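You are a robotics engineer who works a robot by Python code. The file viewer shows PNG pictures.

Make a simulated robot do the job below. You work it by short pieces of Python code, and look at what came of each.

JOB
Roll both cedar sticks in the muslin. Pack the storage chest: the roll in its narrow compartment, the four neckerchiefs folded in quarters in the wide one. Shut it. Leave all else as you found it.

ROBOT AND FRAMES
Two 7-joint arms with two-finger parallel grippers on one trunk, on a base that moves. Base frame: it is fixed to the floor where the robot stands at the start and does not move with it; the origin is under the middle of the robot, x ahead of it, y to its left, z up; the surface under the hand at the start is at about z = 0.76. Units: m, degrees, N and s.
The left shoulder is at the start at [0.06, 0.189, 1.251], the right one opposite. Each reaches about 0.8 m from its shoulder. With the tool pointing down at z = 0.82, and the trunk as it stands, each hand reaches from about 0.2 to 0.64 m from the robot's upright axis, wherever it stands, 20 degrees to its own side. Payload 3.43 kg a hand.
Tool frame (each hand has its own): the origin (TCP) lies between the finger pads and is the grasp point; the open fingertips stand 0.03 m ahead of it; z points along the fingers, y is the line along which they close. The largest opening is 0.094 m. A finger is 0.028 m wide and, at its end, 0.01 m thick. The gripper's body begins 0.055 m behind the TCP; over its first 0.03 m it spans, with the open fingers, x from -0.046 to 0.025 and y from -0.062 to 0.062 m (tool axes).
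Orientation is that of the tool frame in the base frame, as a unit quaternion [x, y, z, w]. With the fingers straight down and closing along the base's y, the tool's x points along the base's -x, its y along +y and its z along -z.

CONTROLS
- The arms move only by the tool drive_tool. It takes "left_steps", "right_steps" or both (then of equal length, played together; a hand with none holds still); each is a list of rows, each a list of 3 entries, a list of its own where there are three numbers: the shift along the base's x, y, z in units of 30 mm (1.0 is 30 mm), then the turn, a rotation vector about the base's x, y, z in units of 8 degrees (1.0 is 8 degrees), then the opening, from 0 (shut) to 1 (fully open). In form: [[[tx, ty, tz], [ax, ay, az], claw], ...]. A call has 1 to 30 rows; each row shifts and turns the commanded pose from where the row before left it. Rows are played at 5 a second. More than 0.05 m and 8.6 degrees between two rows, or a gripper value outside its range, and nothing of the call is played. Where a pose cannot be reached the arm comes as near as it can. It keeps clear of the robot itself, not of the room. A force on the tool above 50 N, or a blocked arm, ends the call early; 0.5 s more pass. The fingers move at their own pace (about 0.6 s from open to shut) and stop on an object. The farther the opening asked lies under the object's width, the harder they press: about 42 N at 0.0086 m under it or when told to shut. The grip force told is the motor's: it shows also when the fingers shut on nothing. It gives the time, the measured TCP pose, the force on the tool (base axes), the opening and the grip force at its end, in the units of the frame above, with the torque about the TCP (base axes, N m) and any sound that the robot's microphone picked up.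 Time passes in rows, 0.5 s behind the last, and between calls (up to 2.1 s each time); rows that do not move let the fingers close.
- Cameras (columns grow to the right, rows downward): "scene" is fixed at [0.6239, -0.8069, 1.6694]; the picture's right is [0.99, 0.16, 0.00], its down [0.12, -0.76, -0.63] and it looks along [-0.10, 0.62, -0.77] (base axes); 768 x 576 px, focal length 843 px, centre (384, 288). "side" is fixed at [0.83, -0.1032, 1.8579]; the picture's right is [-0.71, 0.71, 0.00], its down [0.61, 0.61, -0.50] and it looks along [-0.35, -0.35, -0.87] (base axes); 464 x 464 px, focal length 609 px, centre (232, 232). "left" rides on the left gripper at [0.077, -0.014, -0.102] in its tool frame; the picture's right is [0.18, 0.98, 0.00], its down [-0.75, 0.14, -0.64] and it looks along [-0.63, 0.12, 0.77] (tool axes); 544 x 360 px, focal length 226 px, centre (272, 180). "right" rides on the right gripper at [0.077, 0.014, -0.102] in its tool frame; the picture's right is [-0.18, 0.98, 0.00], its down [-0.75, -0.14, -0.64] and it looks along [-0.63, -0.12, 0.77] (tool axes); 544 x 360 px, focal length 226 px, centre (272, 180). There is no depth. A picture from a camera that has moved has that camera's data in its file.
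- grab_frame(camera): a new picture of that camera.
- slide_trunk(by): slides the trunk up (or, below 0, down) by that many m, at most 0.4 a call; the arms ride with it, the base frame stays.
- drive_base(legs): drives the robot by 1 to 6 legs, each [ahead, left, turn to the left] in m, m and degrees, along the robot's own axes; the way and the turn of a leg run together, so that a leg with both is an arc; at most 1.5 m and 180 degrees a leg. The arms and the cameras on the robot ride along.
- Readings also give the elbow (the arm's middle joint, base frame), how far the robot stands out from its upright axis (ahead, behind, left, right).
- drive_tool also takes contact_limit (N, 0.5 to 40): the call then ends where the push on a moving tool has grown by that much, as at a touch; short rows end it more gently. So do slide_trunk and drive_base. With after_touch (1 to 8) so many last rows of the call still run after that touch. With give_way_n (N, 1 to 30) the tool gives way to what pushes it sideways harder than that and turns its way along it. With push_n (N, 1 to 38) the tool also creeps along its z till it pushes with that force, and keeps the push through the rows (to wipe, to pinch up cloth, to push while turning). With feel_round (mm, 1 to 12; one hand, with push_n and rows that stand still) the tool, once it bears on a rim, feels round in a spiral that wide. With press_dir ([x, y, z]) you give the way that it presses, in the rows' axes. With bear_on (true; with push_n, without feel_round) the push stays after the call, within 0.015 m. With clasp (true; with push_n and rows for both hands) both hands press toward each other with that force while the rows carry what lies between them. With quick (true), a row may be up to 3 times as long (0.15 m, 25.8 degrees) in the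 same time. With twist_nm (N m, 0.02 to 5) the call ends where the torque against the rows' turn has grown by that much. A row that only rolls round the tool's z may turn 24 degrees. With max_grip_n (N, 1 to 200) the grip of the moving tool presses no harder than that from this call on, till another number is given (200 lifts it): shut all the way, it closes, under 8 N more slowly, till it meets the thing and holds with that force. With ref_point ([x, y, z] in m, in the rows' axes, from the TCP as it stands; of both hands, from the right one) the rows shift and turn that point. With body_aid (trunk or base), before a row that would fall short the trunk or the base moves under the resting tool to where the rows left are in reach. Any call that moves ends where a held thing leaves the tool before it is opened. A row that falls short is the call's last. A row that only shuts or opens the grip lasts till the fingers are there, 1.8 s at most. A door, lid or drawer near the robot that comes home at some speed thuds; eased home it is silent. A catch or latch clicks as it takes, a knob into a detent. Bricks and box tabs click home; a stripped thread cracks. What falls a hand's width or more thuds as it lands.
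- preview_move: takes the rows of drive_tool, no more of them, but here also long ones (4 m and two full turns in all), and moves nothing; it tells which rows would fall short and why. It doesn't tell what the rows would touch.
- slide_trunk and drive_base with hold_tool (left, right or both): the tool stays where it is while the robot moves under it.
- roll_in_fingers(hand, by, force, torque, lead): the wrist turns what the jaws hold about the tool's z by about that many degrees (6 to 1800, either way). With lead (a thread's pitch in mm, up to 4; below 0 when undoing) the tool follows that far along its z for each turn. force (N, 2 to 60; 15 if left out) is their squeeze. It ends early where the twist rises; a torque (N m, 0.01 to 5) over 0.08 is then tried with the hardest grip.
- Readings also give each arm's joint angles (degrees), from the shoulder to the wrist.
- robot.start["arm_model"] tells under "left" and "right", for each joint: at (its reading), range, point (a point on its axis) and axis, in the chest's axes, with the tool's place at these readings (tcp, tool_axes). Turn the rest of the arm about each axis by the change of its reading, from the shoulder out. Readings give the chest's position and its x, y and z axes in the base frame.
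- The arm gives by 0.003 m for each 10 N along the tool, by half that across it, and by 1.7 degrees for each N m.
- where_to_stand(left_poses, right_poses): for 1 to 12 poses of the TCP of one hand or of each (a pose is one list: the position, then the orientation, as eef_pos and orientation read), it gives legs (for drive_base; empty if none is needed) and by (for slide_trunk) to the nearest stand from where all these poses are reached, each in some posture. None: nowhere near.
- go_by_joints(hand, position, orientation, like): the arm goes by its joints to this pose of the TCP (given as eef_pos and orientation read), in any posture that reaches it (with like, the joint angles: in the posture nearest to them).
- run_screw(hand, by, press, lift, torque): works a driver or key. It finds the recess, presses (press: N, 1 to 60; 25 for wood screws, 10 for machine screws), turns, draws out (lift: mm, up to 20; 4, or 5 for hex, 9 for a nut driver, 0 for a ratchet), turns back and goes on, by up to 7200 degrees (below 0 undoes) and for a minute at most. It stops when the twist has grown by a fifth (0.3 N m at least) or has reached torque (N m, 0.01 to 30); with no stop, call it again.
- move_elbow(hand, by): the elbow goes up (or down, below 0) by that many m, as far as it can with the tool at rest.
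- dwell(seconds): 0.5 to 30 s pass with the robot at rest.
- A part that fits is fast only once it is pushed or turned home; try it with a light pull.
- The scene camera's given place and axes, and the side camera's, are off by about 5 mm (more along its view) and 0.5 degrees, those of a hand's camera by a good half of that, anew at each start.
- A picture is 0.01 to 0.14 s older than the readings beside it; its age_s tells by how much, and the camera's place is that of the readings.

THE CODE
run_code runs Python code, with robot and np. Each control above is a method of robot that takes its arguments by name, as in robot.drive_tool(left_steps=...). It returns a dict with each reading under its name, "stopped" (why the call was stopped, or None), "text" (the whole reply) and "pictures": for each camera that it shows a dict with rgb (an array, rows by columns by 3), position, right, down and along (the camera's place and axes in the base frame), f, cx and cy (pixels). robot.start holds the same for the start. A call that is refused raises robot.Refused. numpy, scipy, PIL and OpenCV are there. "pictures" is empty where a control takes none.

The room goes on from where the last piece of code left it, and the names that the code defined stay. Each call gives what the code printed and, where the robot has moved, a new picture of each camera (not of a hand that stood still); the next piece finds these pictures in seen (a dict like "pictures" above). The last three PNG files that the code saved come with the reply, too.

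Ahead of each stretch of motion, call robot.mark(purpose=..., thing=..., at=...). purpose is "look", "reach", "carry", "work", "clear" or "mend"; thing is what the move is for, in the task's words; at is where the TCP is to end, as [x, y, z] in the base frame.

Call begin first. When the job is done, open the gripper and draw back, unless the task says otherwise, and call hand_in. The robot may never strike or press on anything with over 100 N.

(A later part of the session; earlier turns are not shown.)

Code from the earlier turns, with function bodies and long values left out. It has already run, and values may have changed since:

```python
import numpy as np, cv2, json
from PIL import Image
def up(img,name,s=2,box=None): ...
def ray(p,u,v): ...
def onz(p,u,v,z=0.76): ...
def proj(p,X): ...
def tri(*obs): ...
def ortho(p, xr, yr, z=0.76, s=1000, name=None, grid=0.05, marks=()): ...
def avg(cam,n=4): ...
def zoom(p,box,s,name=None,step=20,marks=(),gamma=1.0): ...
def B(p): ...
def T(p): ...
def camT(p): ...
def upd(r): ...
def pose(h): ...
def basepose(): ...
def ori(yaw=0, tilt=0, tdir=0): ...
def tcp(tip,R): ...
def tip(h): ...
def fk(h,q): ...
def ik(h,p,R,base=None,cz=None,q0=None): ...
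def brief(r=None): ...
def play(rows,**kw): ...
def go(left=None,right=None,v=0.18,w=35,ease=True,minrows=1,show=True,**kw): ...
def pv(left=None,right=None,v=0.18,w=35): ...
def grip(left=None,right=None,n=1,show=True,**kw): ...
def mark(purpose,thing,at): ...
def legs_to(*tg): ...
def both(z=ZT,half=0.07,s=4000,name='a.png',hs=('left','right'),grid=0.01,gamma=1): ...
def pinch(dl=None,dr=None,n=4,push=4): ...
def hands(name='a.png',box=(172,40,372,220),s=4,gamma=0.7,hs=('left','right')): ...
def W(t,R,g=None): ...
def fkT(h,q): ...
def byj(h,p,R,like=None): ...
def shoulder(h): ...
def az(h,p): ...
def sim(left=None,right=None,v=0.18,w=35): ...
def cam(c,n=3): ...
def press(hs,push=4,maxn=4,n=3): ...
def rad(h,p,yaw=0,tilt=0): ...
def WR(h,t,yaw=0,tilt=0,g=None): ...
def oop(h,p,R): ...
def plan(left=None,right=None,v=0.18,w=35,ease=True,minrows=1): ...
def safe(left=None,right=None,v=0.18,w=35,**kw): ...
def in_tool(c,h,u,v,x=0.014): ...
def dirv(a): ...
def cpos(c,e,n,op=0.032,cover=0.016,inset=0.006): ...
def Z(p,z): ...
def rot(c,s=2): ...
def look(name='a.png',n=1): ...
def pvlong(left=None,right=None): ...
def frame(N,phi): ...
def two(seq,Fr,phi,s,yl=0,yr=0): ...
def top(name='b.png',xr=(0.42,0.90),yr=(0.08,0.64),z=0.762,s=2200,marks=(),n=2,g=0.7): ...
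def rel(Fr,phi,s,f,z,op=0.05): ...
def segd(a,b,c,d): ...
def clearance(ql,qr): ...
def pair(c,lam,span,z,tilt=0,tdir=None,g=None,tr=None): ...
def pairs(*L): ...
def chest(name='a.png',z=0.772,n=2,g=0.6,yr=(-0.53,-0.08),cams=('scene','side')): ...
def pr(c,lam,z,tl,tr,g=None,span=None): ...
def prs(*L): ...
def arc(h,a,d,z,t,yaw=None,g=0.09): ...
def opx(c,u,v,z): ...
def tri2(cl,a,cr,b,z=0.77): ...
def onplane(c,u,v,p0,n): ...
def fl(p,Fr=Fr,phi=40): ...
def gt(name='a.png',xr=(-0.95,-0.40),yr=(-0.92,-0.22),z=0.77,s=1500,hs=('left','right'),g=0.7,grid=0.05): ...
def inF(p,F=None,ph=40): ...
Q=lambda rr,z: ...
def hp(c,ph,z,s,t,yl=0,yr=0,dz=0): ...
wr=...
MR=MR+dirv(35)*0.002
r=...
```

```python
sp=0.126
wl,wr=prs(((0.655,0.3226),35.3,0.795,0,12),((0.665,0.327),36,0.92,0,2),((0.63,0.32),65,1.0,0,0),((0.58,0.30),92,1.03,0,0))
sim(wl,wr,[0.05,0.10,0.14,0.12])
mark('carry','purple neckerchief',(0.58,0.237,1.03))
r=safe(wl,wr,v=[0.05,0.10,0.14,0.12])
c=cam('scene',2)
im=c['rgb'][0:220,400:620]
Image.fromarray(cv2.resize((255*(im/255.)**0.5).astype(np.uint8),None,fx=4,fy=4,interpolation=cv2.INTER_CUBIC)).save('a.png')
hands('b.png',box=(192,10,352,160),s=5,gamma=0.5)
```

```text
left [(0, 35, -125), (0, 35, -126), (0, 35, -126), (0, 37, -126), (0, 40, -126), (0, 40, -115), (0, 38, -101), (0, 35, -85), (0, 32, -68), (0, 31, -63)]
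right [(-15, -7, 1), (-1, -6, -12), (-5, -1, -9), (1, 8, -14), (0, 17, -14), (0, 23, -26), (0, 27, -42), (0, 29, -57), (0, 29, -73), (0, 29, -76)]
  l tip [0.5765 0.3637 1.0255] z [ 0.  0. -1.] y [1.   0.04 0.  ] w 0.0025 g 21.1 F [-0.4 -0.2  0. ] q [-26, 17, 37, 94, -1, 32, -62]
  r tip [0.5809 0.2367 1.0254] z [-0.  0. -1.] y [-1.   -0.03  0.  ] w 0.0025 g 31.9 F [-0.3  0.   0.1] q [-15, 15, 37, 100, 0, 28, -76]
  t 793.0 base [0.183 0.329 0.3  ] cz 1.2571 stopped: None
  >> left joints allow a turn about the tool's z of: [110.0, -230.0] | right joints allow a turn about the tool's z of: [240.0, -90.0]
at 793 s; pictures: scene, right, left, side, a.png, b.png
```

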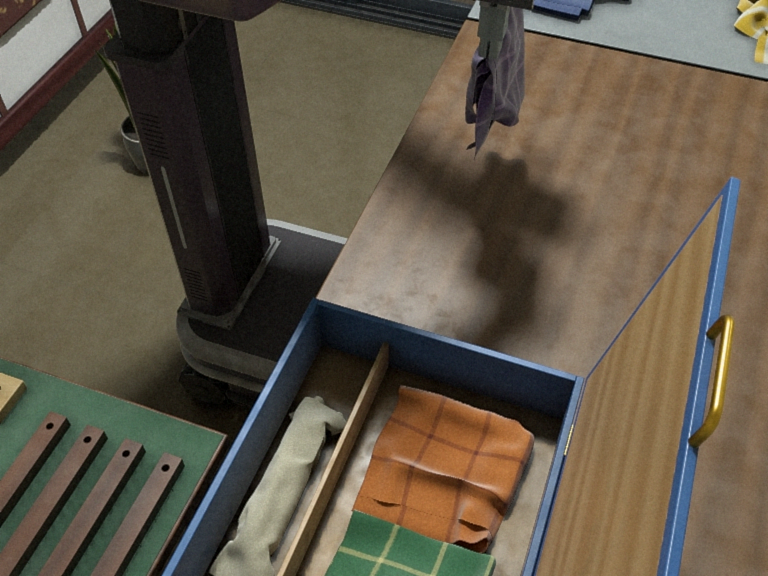

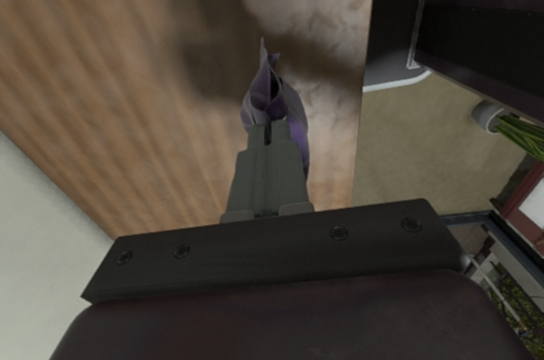

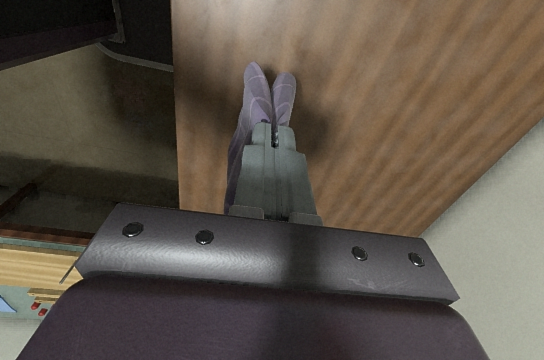

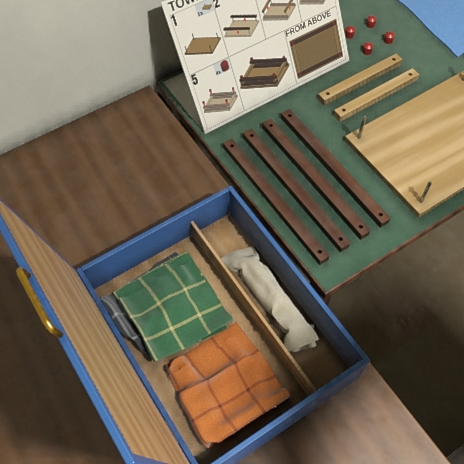

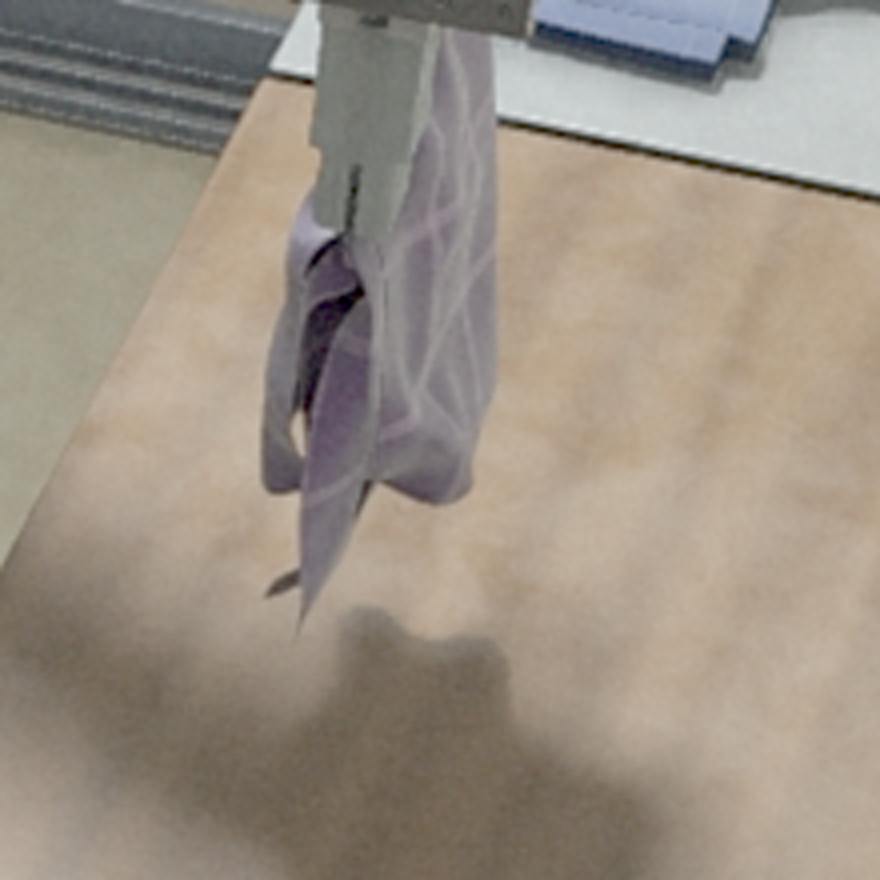

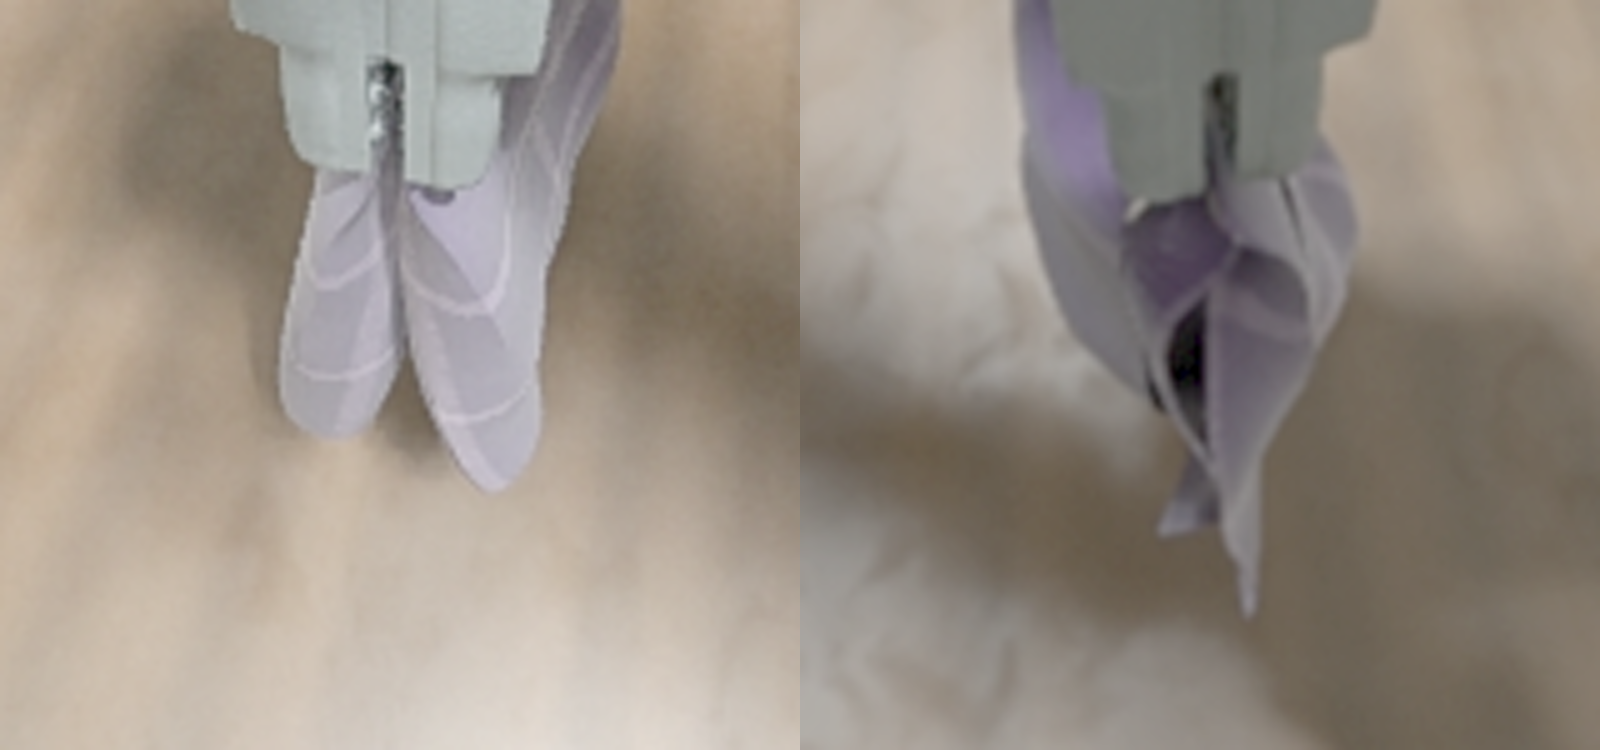

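```python
mark('carry','purple neckerchief',(0.62,-0.13,1.03))
r=upd(robot.drive_base(legs=legs_to([0.30,0.12,-25]))); brief(r)
c=cam('scene',3)
im=c['rgb'][150:400,390:600]
Image.fromarray(cv2.resize((255*(im/255.)**0.45).astype(np.uint8),None,fx=5,fy=5,interpolation=cv2.INTER_CUBIC)).save('a.png')
hands('b.png',box=(192,10,352,160),s=5,gamma=0.45)
```

```text
l tip [ 0.6683 -0.0208  1.0254] z [ 0.  0. -1.] y [ 0.92 -0.4   0.  ] w 0.0025 g 21.1 F [-0.7 -0.1  0.1] q [-26, 17, 37, 94, 0, 32, -62]
  r tip [ 0.6177 -0.1371  1.0247] z [-0.  0. -1.] y [-0.92  0.4   0.  ] w 0.0025 g 32.5 F [-0.4  0.2  0.1] q [-15, 15, 37, 100, 0, 29, -77]
  t 795.4 base [  0.306   0.122 -25.3  ] cz 1.2573 stopped: None
at 797 s; pictures: scene, right, left, side, a.png, b.png
```

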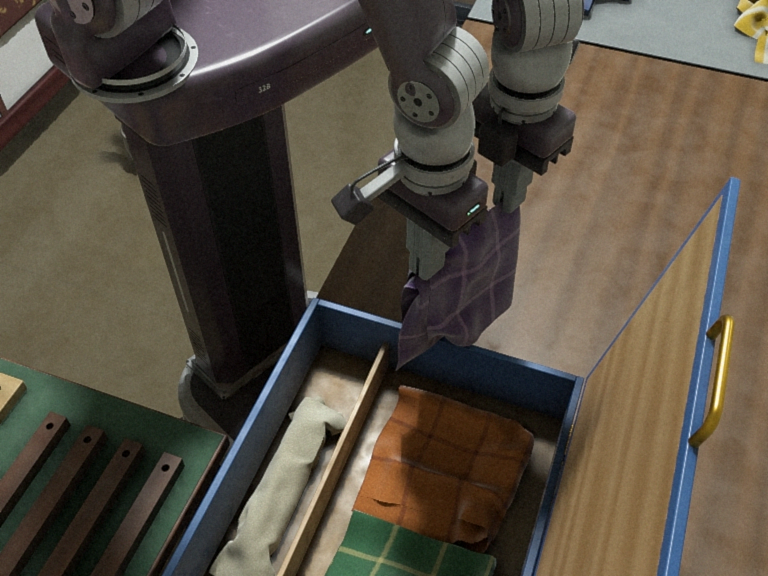

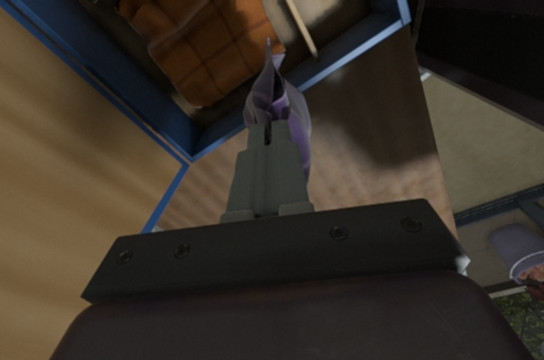

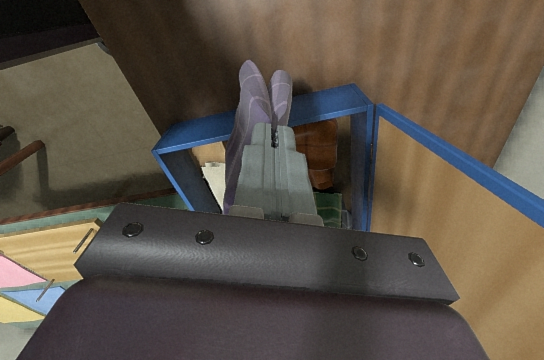

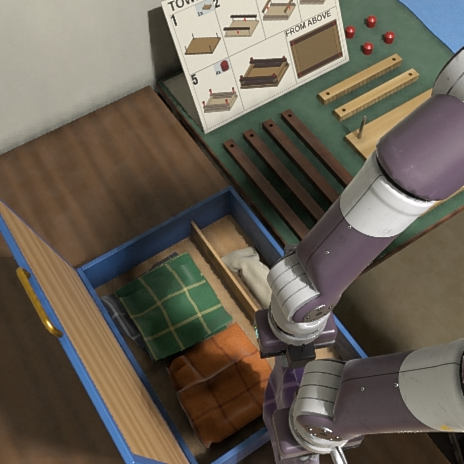

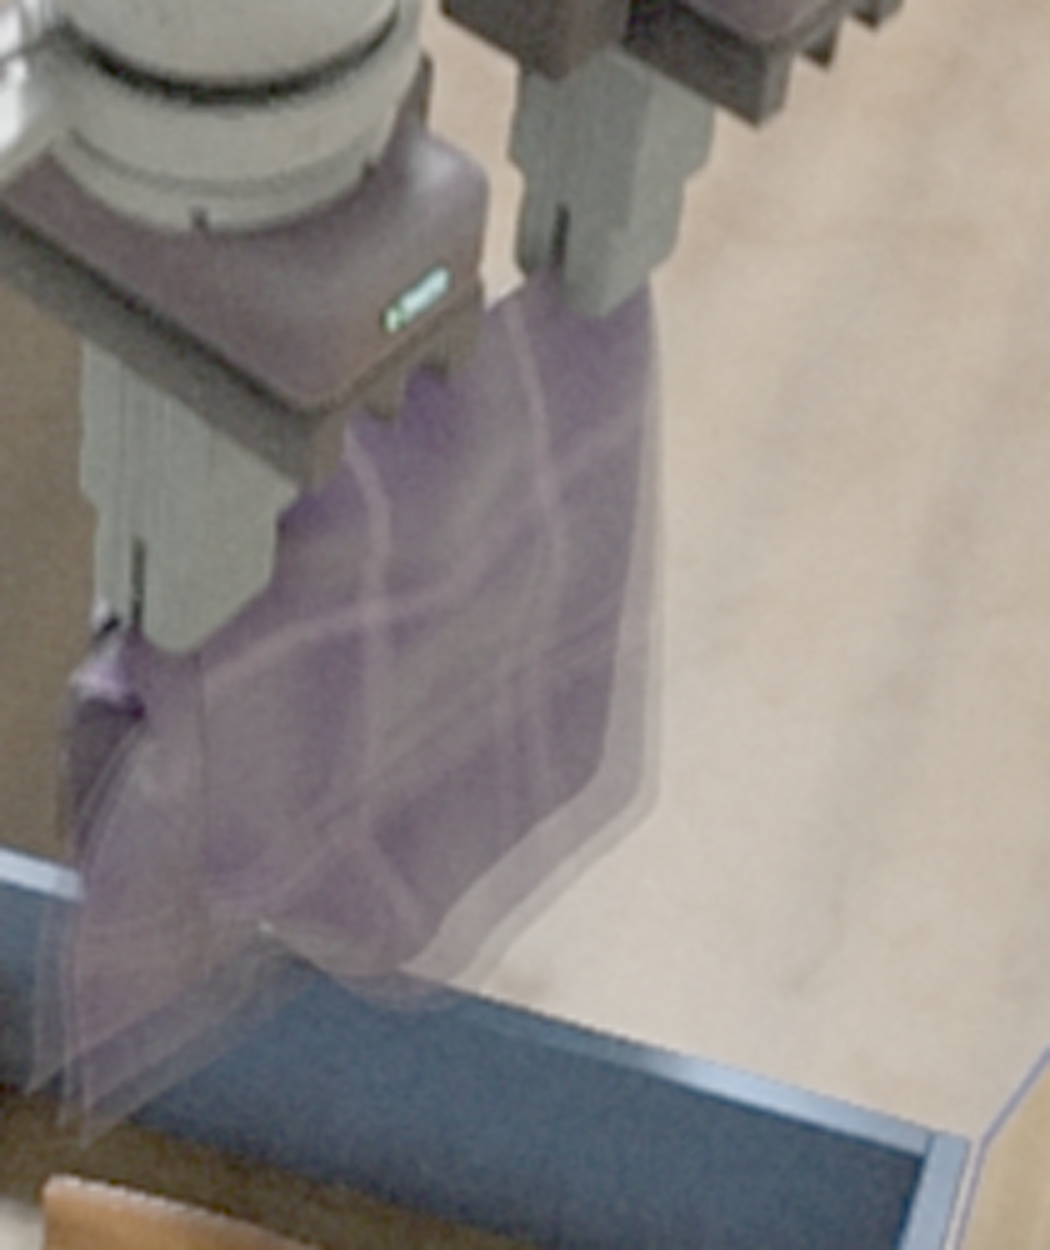

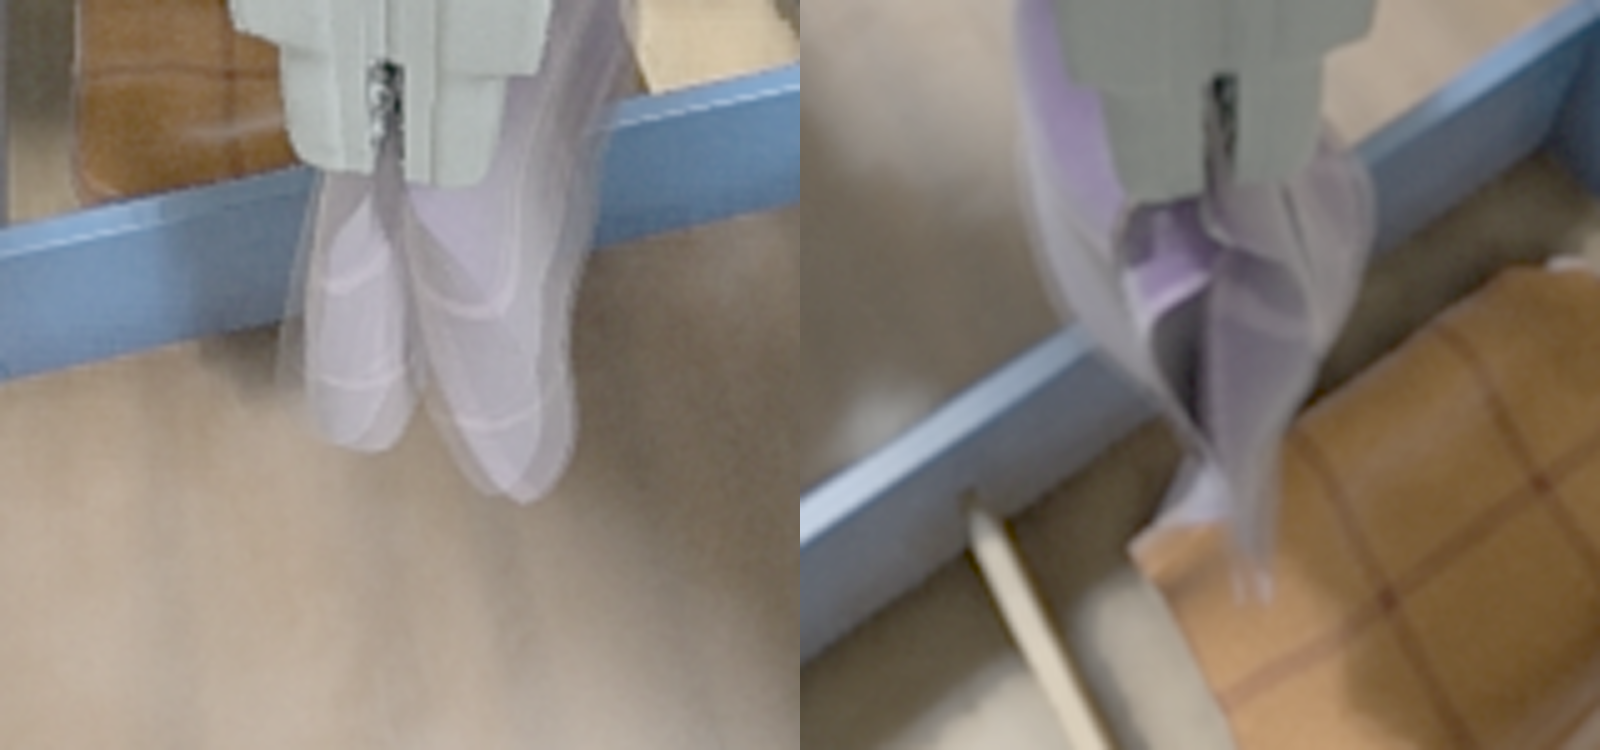

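```python
lam=66.7; nrm=dirv(lam-90); up=np.array([0,0,1.0])
steps=[up*0.02,up*0.025,nrm*0.03+up*0.01,-nrm*0.065-up*0.03,nrm*0.065+up*0.03,-nrm*0.065-up*0.03,nrm*0.065+up*0.03,-nrm*0.03-up*0.02,0*up,0*up]
rows=[[(B(d)/0.03).tolist(),[0,0,0],0.0] for d in steps]
mark('mend','purple neckerchief',tip('right')+up*0.035)
r=play({'left_steps':rows,'right_steps':rows},quick=True); brief(r)
r=upd(robot.dwell(seconds=1.5))
c=cam('scene',1)
im=c['rgb'][120:380,390:600]
Image.fromarray(cv2.resize((255*(im/255.)**0.45).astype(np.uint8),None,fx=4,fy=4,interpolation=cv2.INTER_CUBIC)).save('a.png')
hands('b.png',box=(192,10,352,160),s=5,gamma=0.45)
```

```text
l tip [ 0.6675 -0.0193  1.061 ] z [ 0.  0. -1.] y [ 0.92 -0.4   0.  ] w 0.0025 g 20.6 F [-0.3 -0.5  0. ] q [-26, 13, 34, 95, 0, 37, -62]
  r tip [ 0.6171 -0.1359  1.0605] z [-0.  0. -1.] y [-0.92  0.4   0.  ] w 0.0025 g 32.7 F [-0.3  0.5  0.1] q [-15, 11, 34, 101, 0, 34, -76]
  t 799.8 base [  0.306   0.122 -25.3  ] cz 1.2572 stopped: None
  >> left joints allow a turn about the tool's z of: [110.0, -230.0] | right joints allow a turn about the tool's z of: [240.0, -90.0]
at 803 s; pictures: scene, right, left, side, a.png, b.png
```

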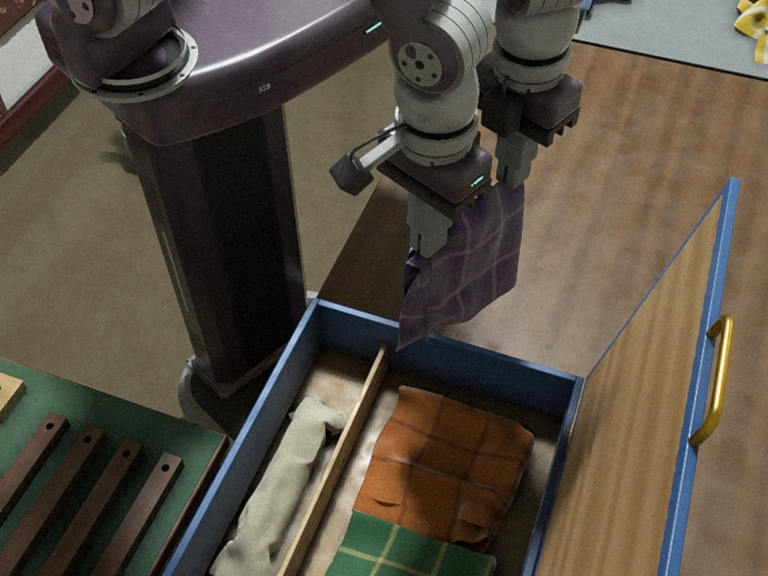

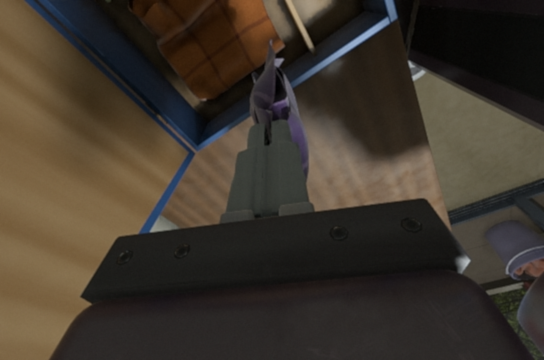

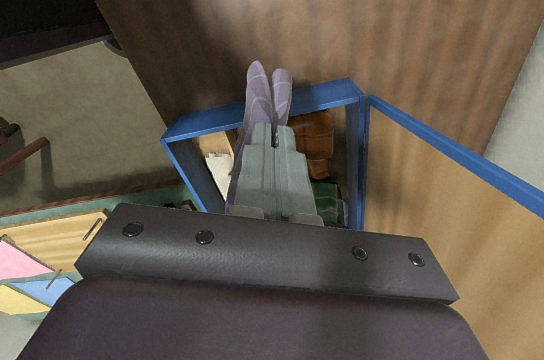

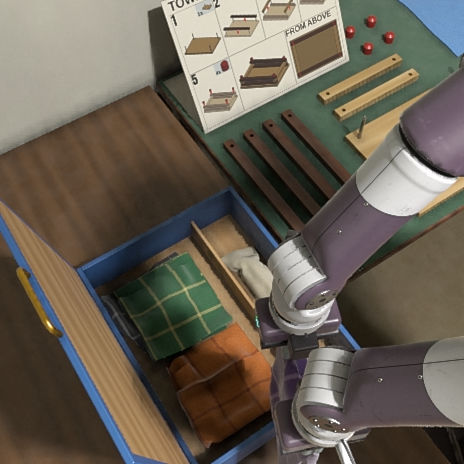

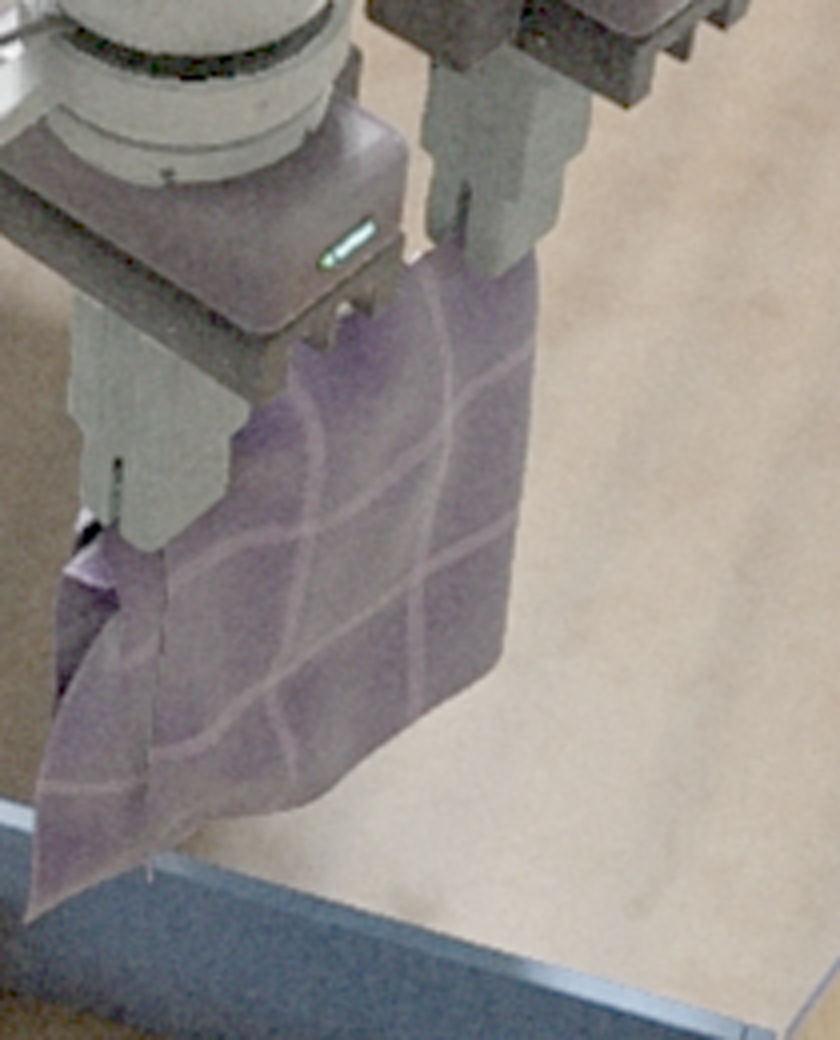

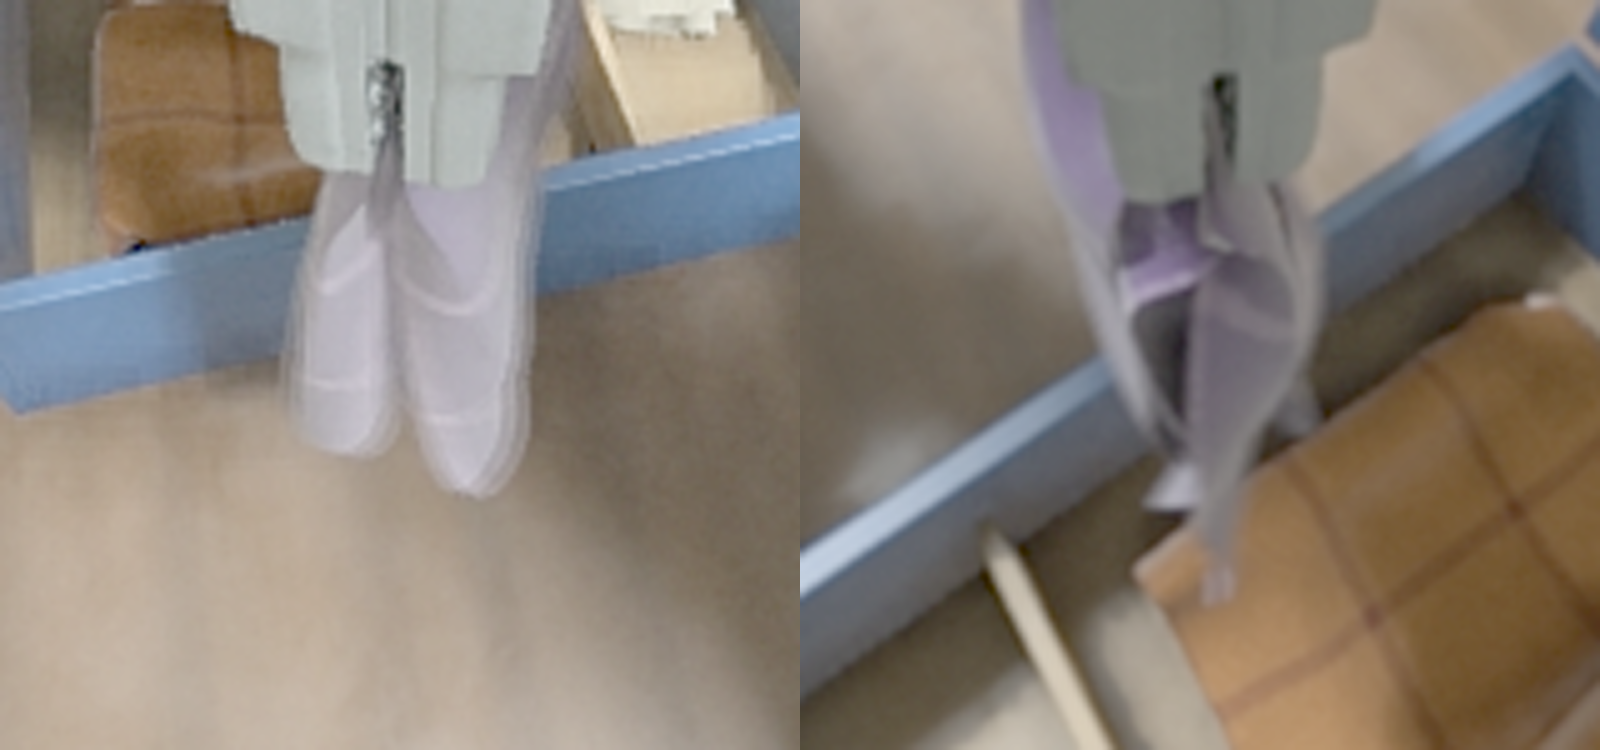

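```python
vc=-0.208; sp=0.127
seq=(((0.57,-0.15),78,1.04,3,0),((0.524,vc),85,1.015,3,0),((0.518,vc),88,0.966,3,0),((0.575,vc),90,0.935,5,0),((0.64,vc),90,0.888,6,4),((0.69,vc),90,0.86,9,7),((0.726,vc),90,0.828,12,11))
wl,wr=prs(*seq); sim(wl,wr,0.12)
mark('carry','purple neckerchief',(0.742,vc-0.063,0.797))
r=safe(wl,wr,v=[0.14,0.12,0.08,0.10,0.10,0.10,0.08])
hands('a.png',box=(22,0,522,220),s=2,gamma=0.45)
```

```text
left [(0, 35, -52), (0, 32, -41), (0, 32, -30), (0, 33, -20), (0, 29, -14), (0, 24, -14), (0, 22, -19), (0, 21, -23), (0, 20, -28), (0, 18, -32), (0, 16, -35)]
right [(0, 31, -86), (0, 28, -97), (0, 26, -110), (0, 24, -122), (0, 18, -127), (0, 15, -127), (0, 18, -123), (0, 17, -120), (0, 16, -118), (0, 16, -115), (0, 15, -114)]
  l tip [ 0.7253 -0.1445  0.827 ] z [ 0.11 -0.17 -0.98] y [0.99 0.01 0.12] w 0.0025 g 20.4 F [-0.2  0.2 -0.2] q [-30, 62, 33, 58, 1, 16, -36]
  r tip [ 0.7259 -0.2715  0.8272] z [ 0.17 -0.08 -0.98] y [-0.98 -0.01 -0.17] w 0.0025 g 32.6 F [-0.6  0.1  0.3] q [-2, 60, 33, 60, 0, 15, -113]
  t 808.1 base [  0.306   0.122 -25.3  ] cz 1.2507 stopped: None
  >> left joints allow a turn about the tool's z of: [130.0, -200.0] | right joints allow a turn about the tool's z of: [280.0, -50.0]
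at 808 s; pictures: scene, right, left, side, a.png
```

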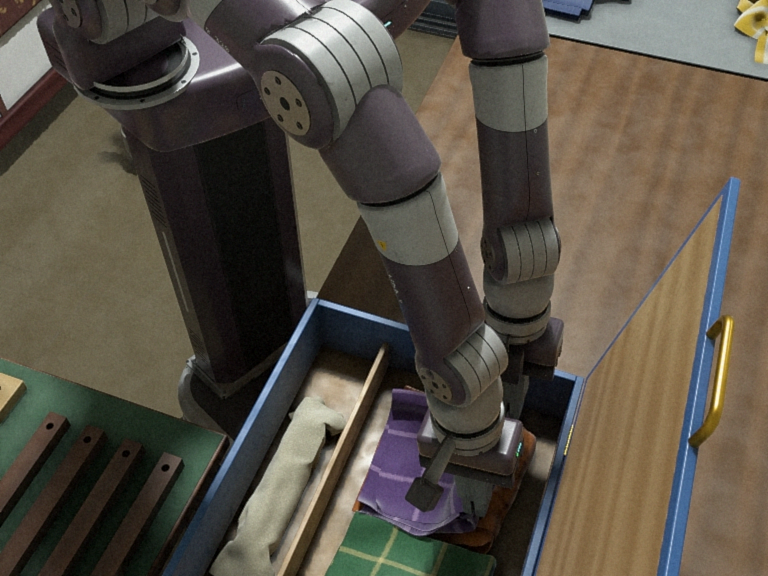

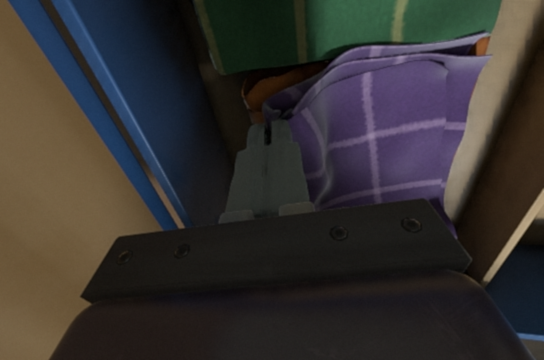

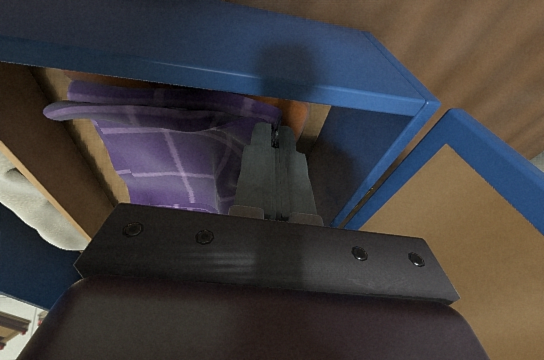

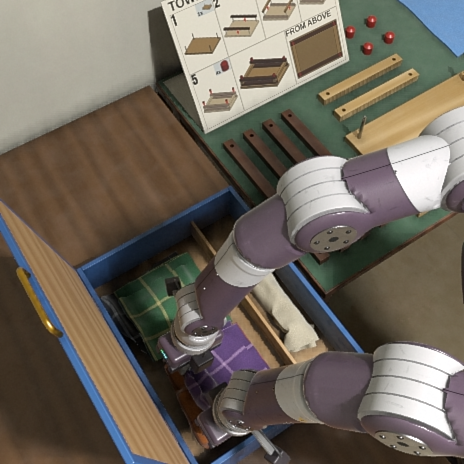

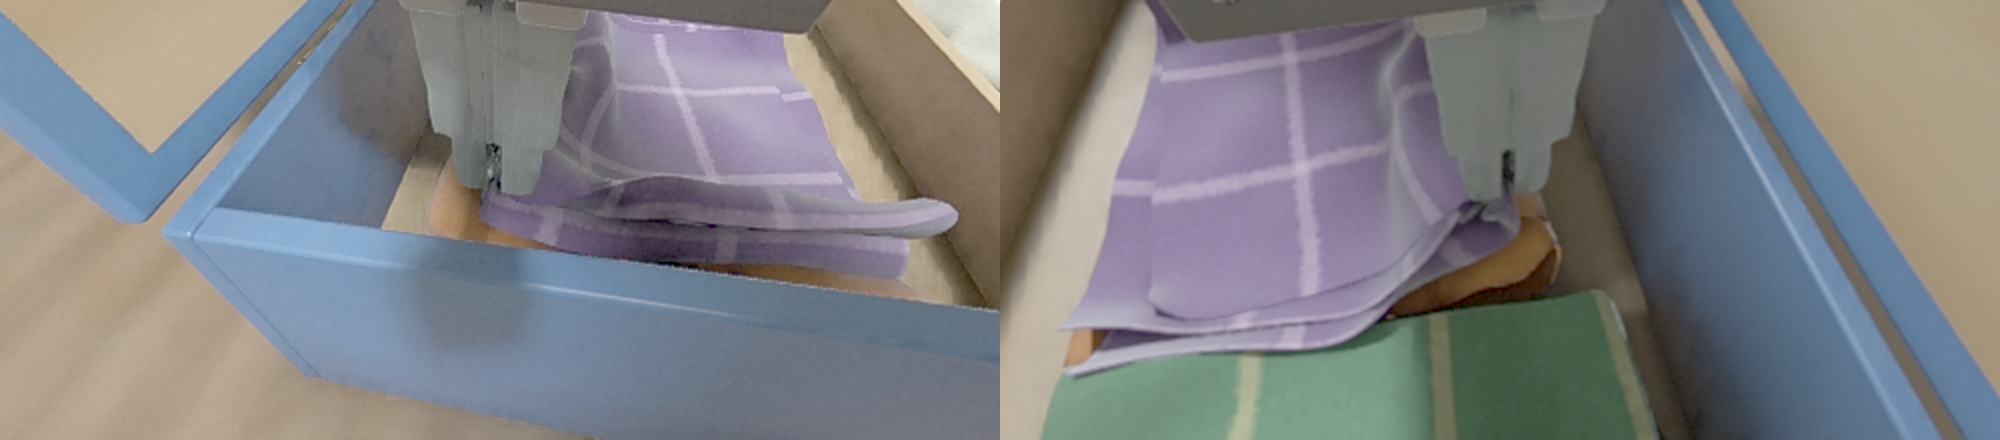

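```python
vc=-0.205
wl,wr=prs(((0.744,vc),90,0.799,14,13))
r=safe(wl,wr,v=0.06,show=False)
print(T(r['left_force']).round(1),T(r['right_force']).round(1))
mark('clear','purple neckerchief',(0.67,vc-0.075,0.96))
wl,wr=prs(((0.747,vc),90,0.803,14,13,0.028),((0.742,vc),90,0.848,13,12,0.032),((0.67,vc+0.02),88,0.965,6,4,0.045,0.18))
r=safe(wl,wr,v=[0.012,0.08,0.16])
hands('a.png',box=(72,0,472,220),s=2.4,gamma=0.45)
```

```text
[-0.4  0.1 -0.1] [-0.7  0.1  1.2]
  l tip [ 0.6742 -0.0956  0.9657] z [ 0.06 -0.09 -0.99] y [ 1.   -0.03  0.06] w 0.0437 g 0.1 F [ 0.2 -0.3 -0.3] q [-31, 30, 37, 82, 0, 24, -35]
  r tip [ 0.6665 -0.275   0.9644] z [ 0.07 -0.03 -1.  ] y [-1.    0.03 -0.07] w 0.0435 g 0.1 F [-0.3  0.1  0.2] q [2, 34, 34, 80, 1, 28, -116]
  t 811.7 base [  0.306   0.122 -25.3  ] cz 1.2507 stopped: None
  >> left joints allow a turn about the tool's z of: [130.0, -200.0] | right joints allow a turn about the tool's z of: [280.0, -50.0]
at 812 s; pictures: scene, right, left, side, a.png
```

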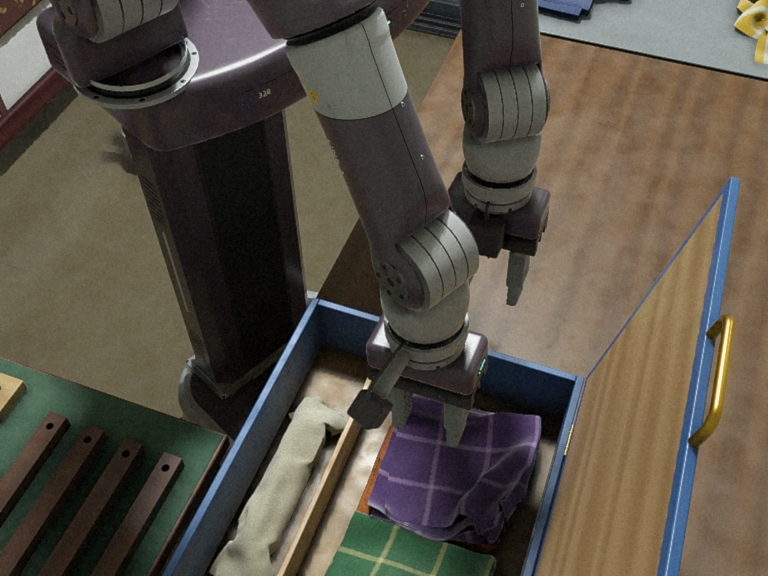

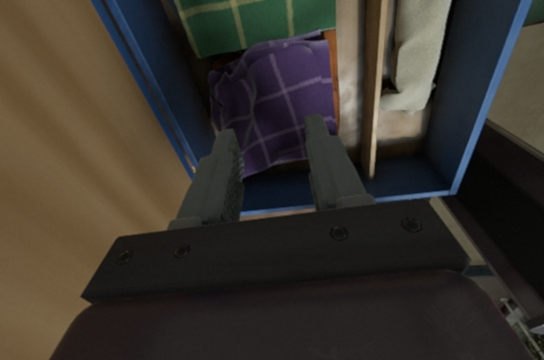

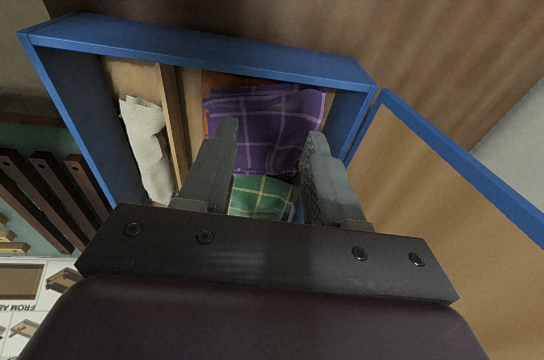

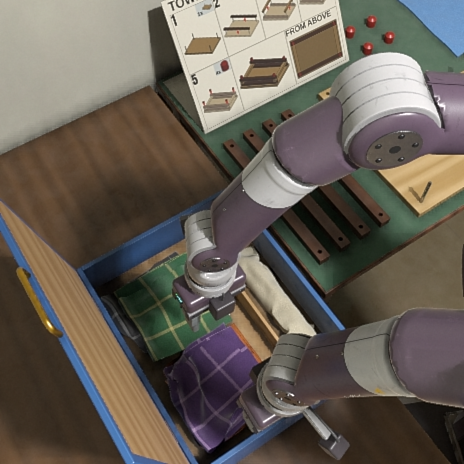

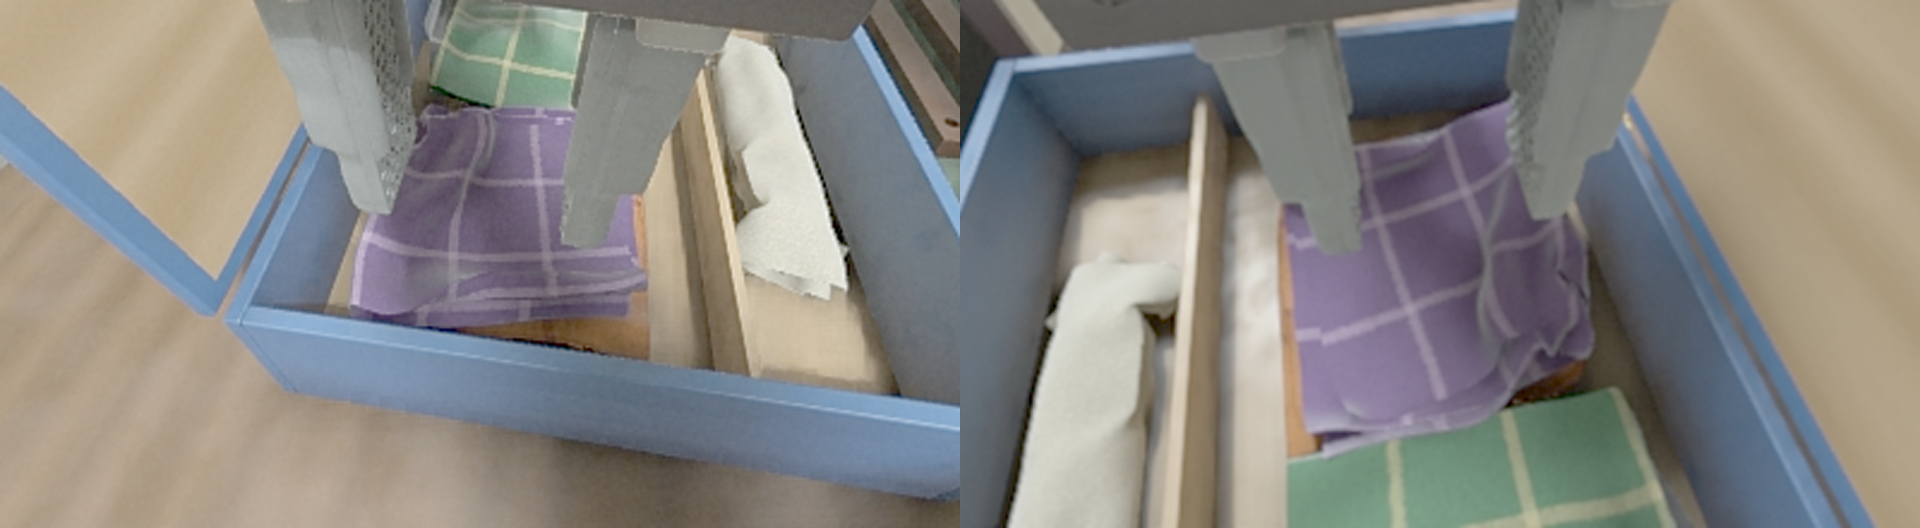

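```python
c=cam('scene',6); im=c['rgb'][380:576,330:570]
Image.fromarray(cv2.resize((255*(im/255.)**0.45).astype(np.uint8),None,fx=6,fy=6,interpolation=cv2.INTER_CUBIC)).save('a.png')
ims=[]
for k in ('right','side'):
    c=cam(k,6); c['rgb']=(255*(c['rgb']/255.)**0.45).astype(np.uint8); ims.append(ortho(c,(0.55,0.80),(-0.35,-0.10),z=0.785,s=3600,grid=0.05)[:899,:899])
Image.fromarray(np.hstack(ims)).save('b.png')
```

```text
at 812 s; pictures: a.png, b.png
```

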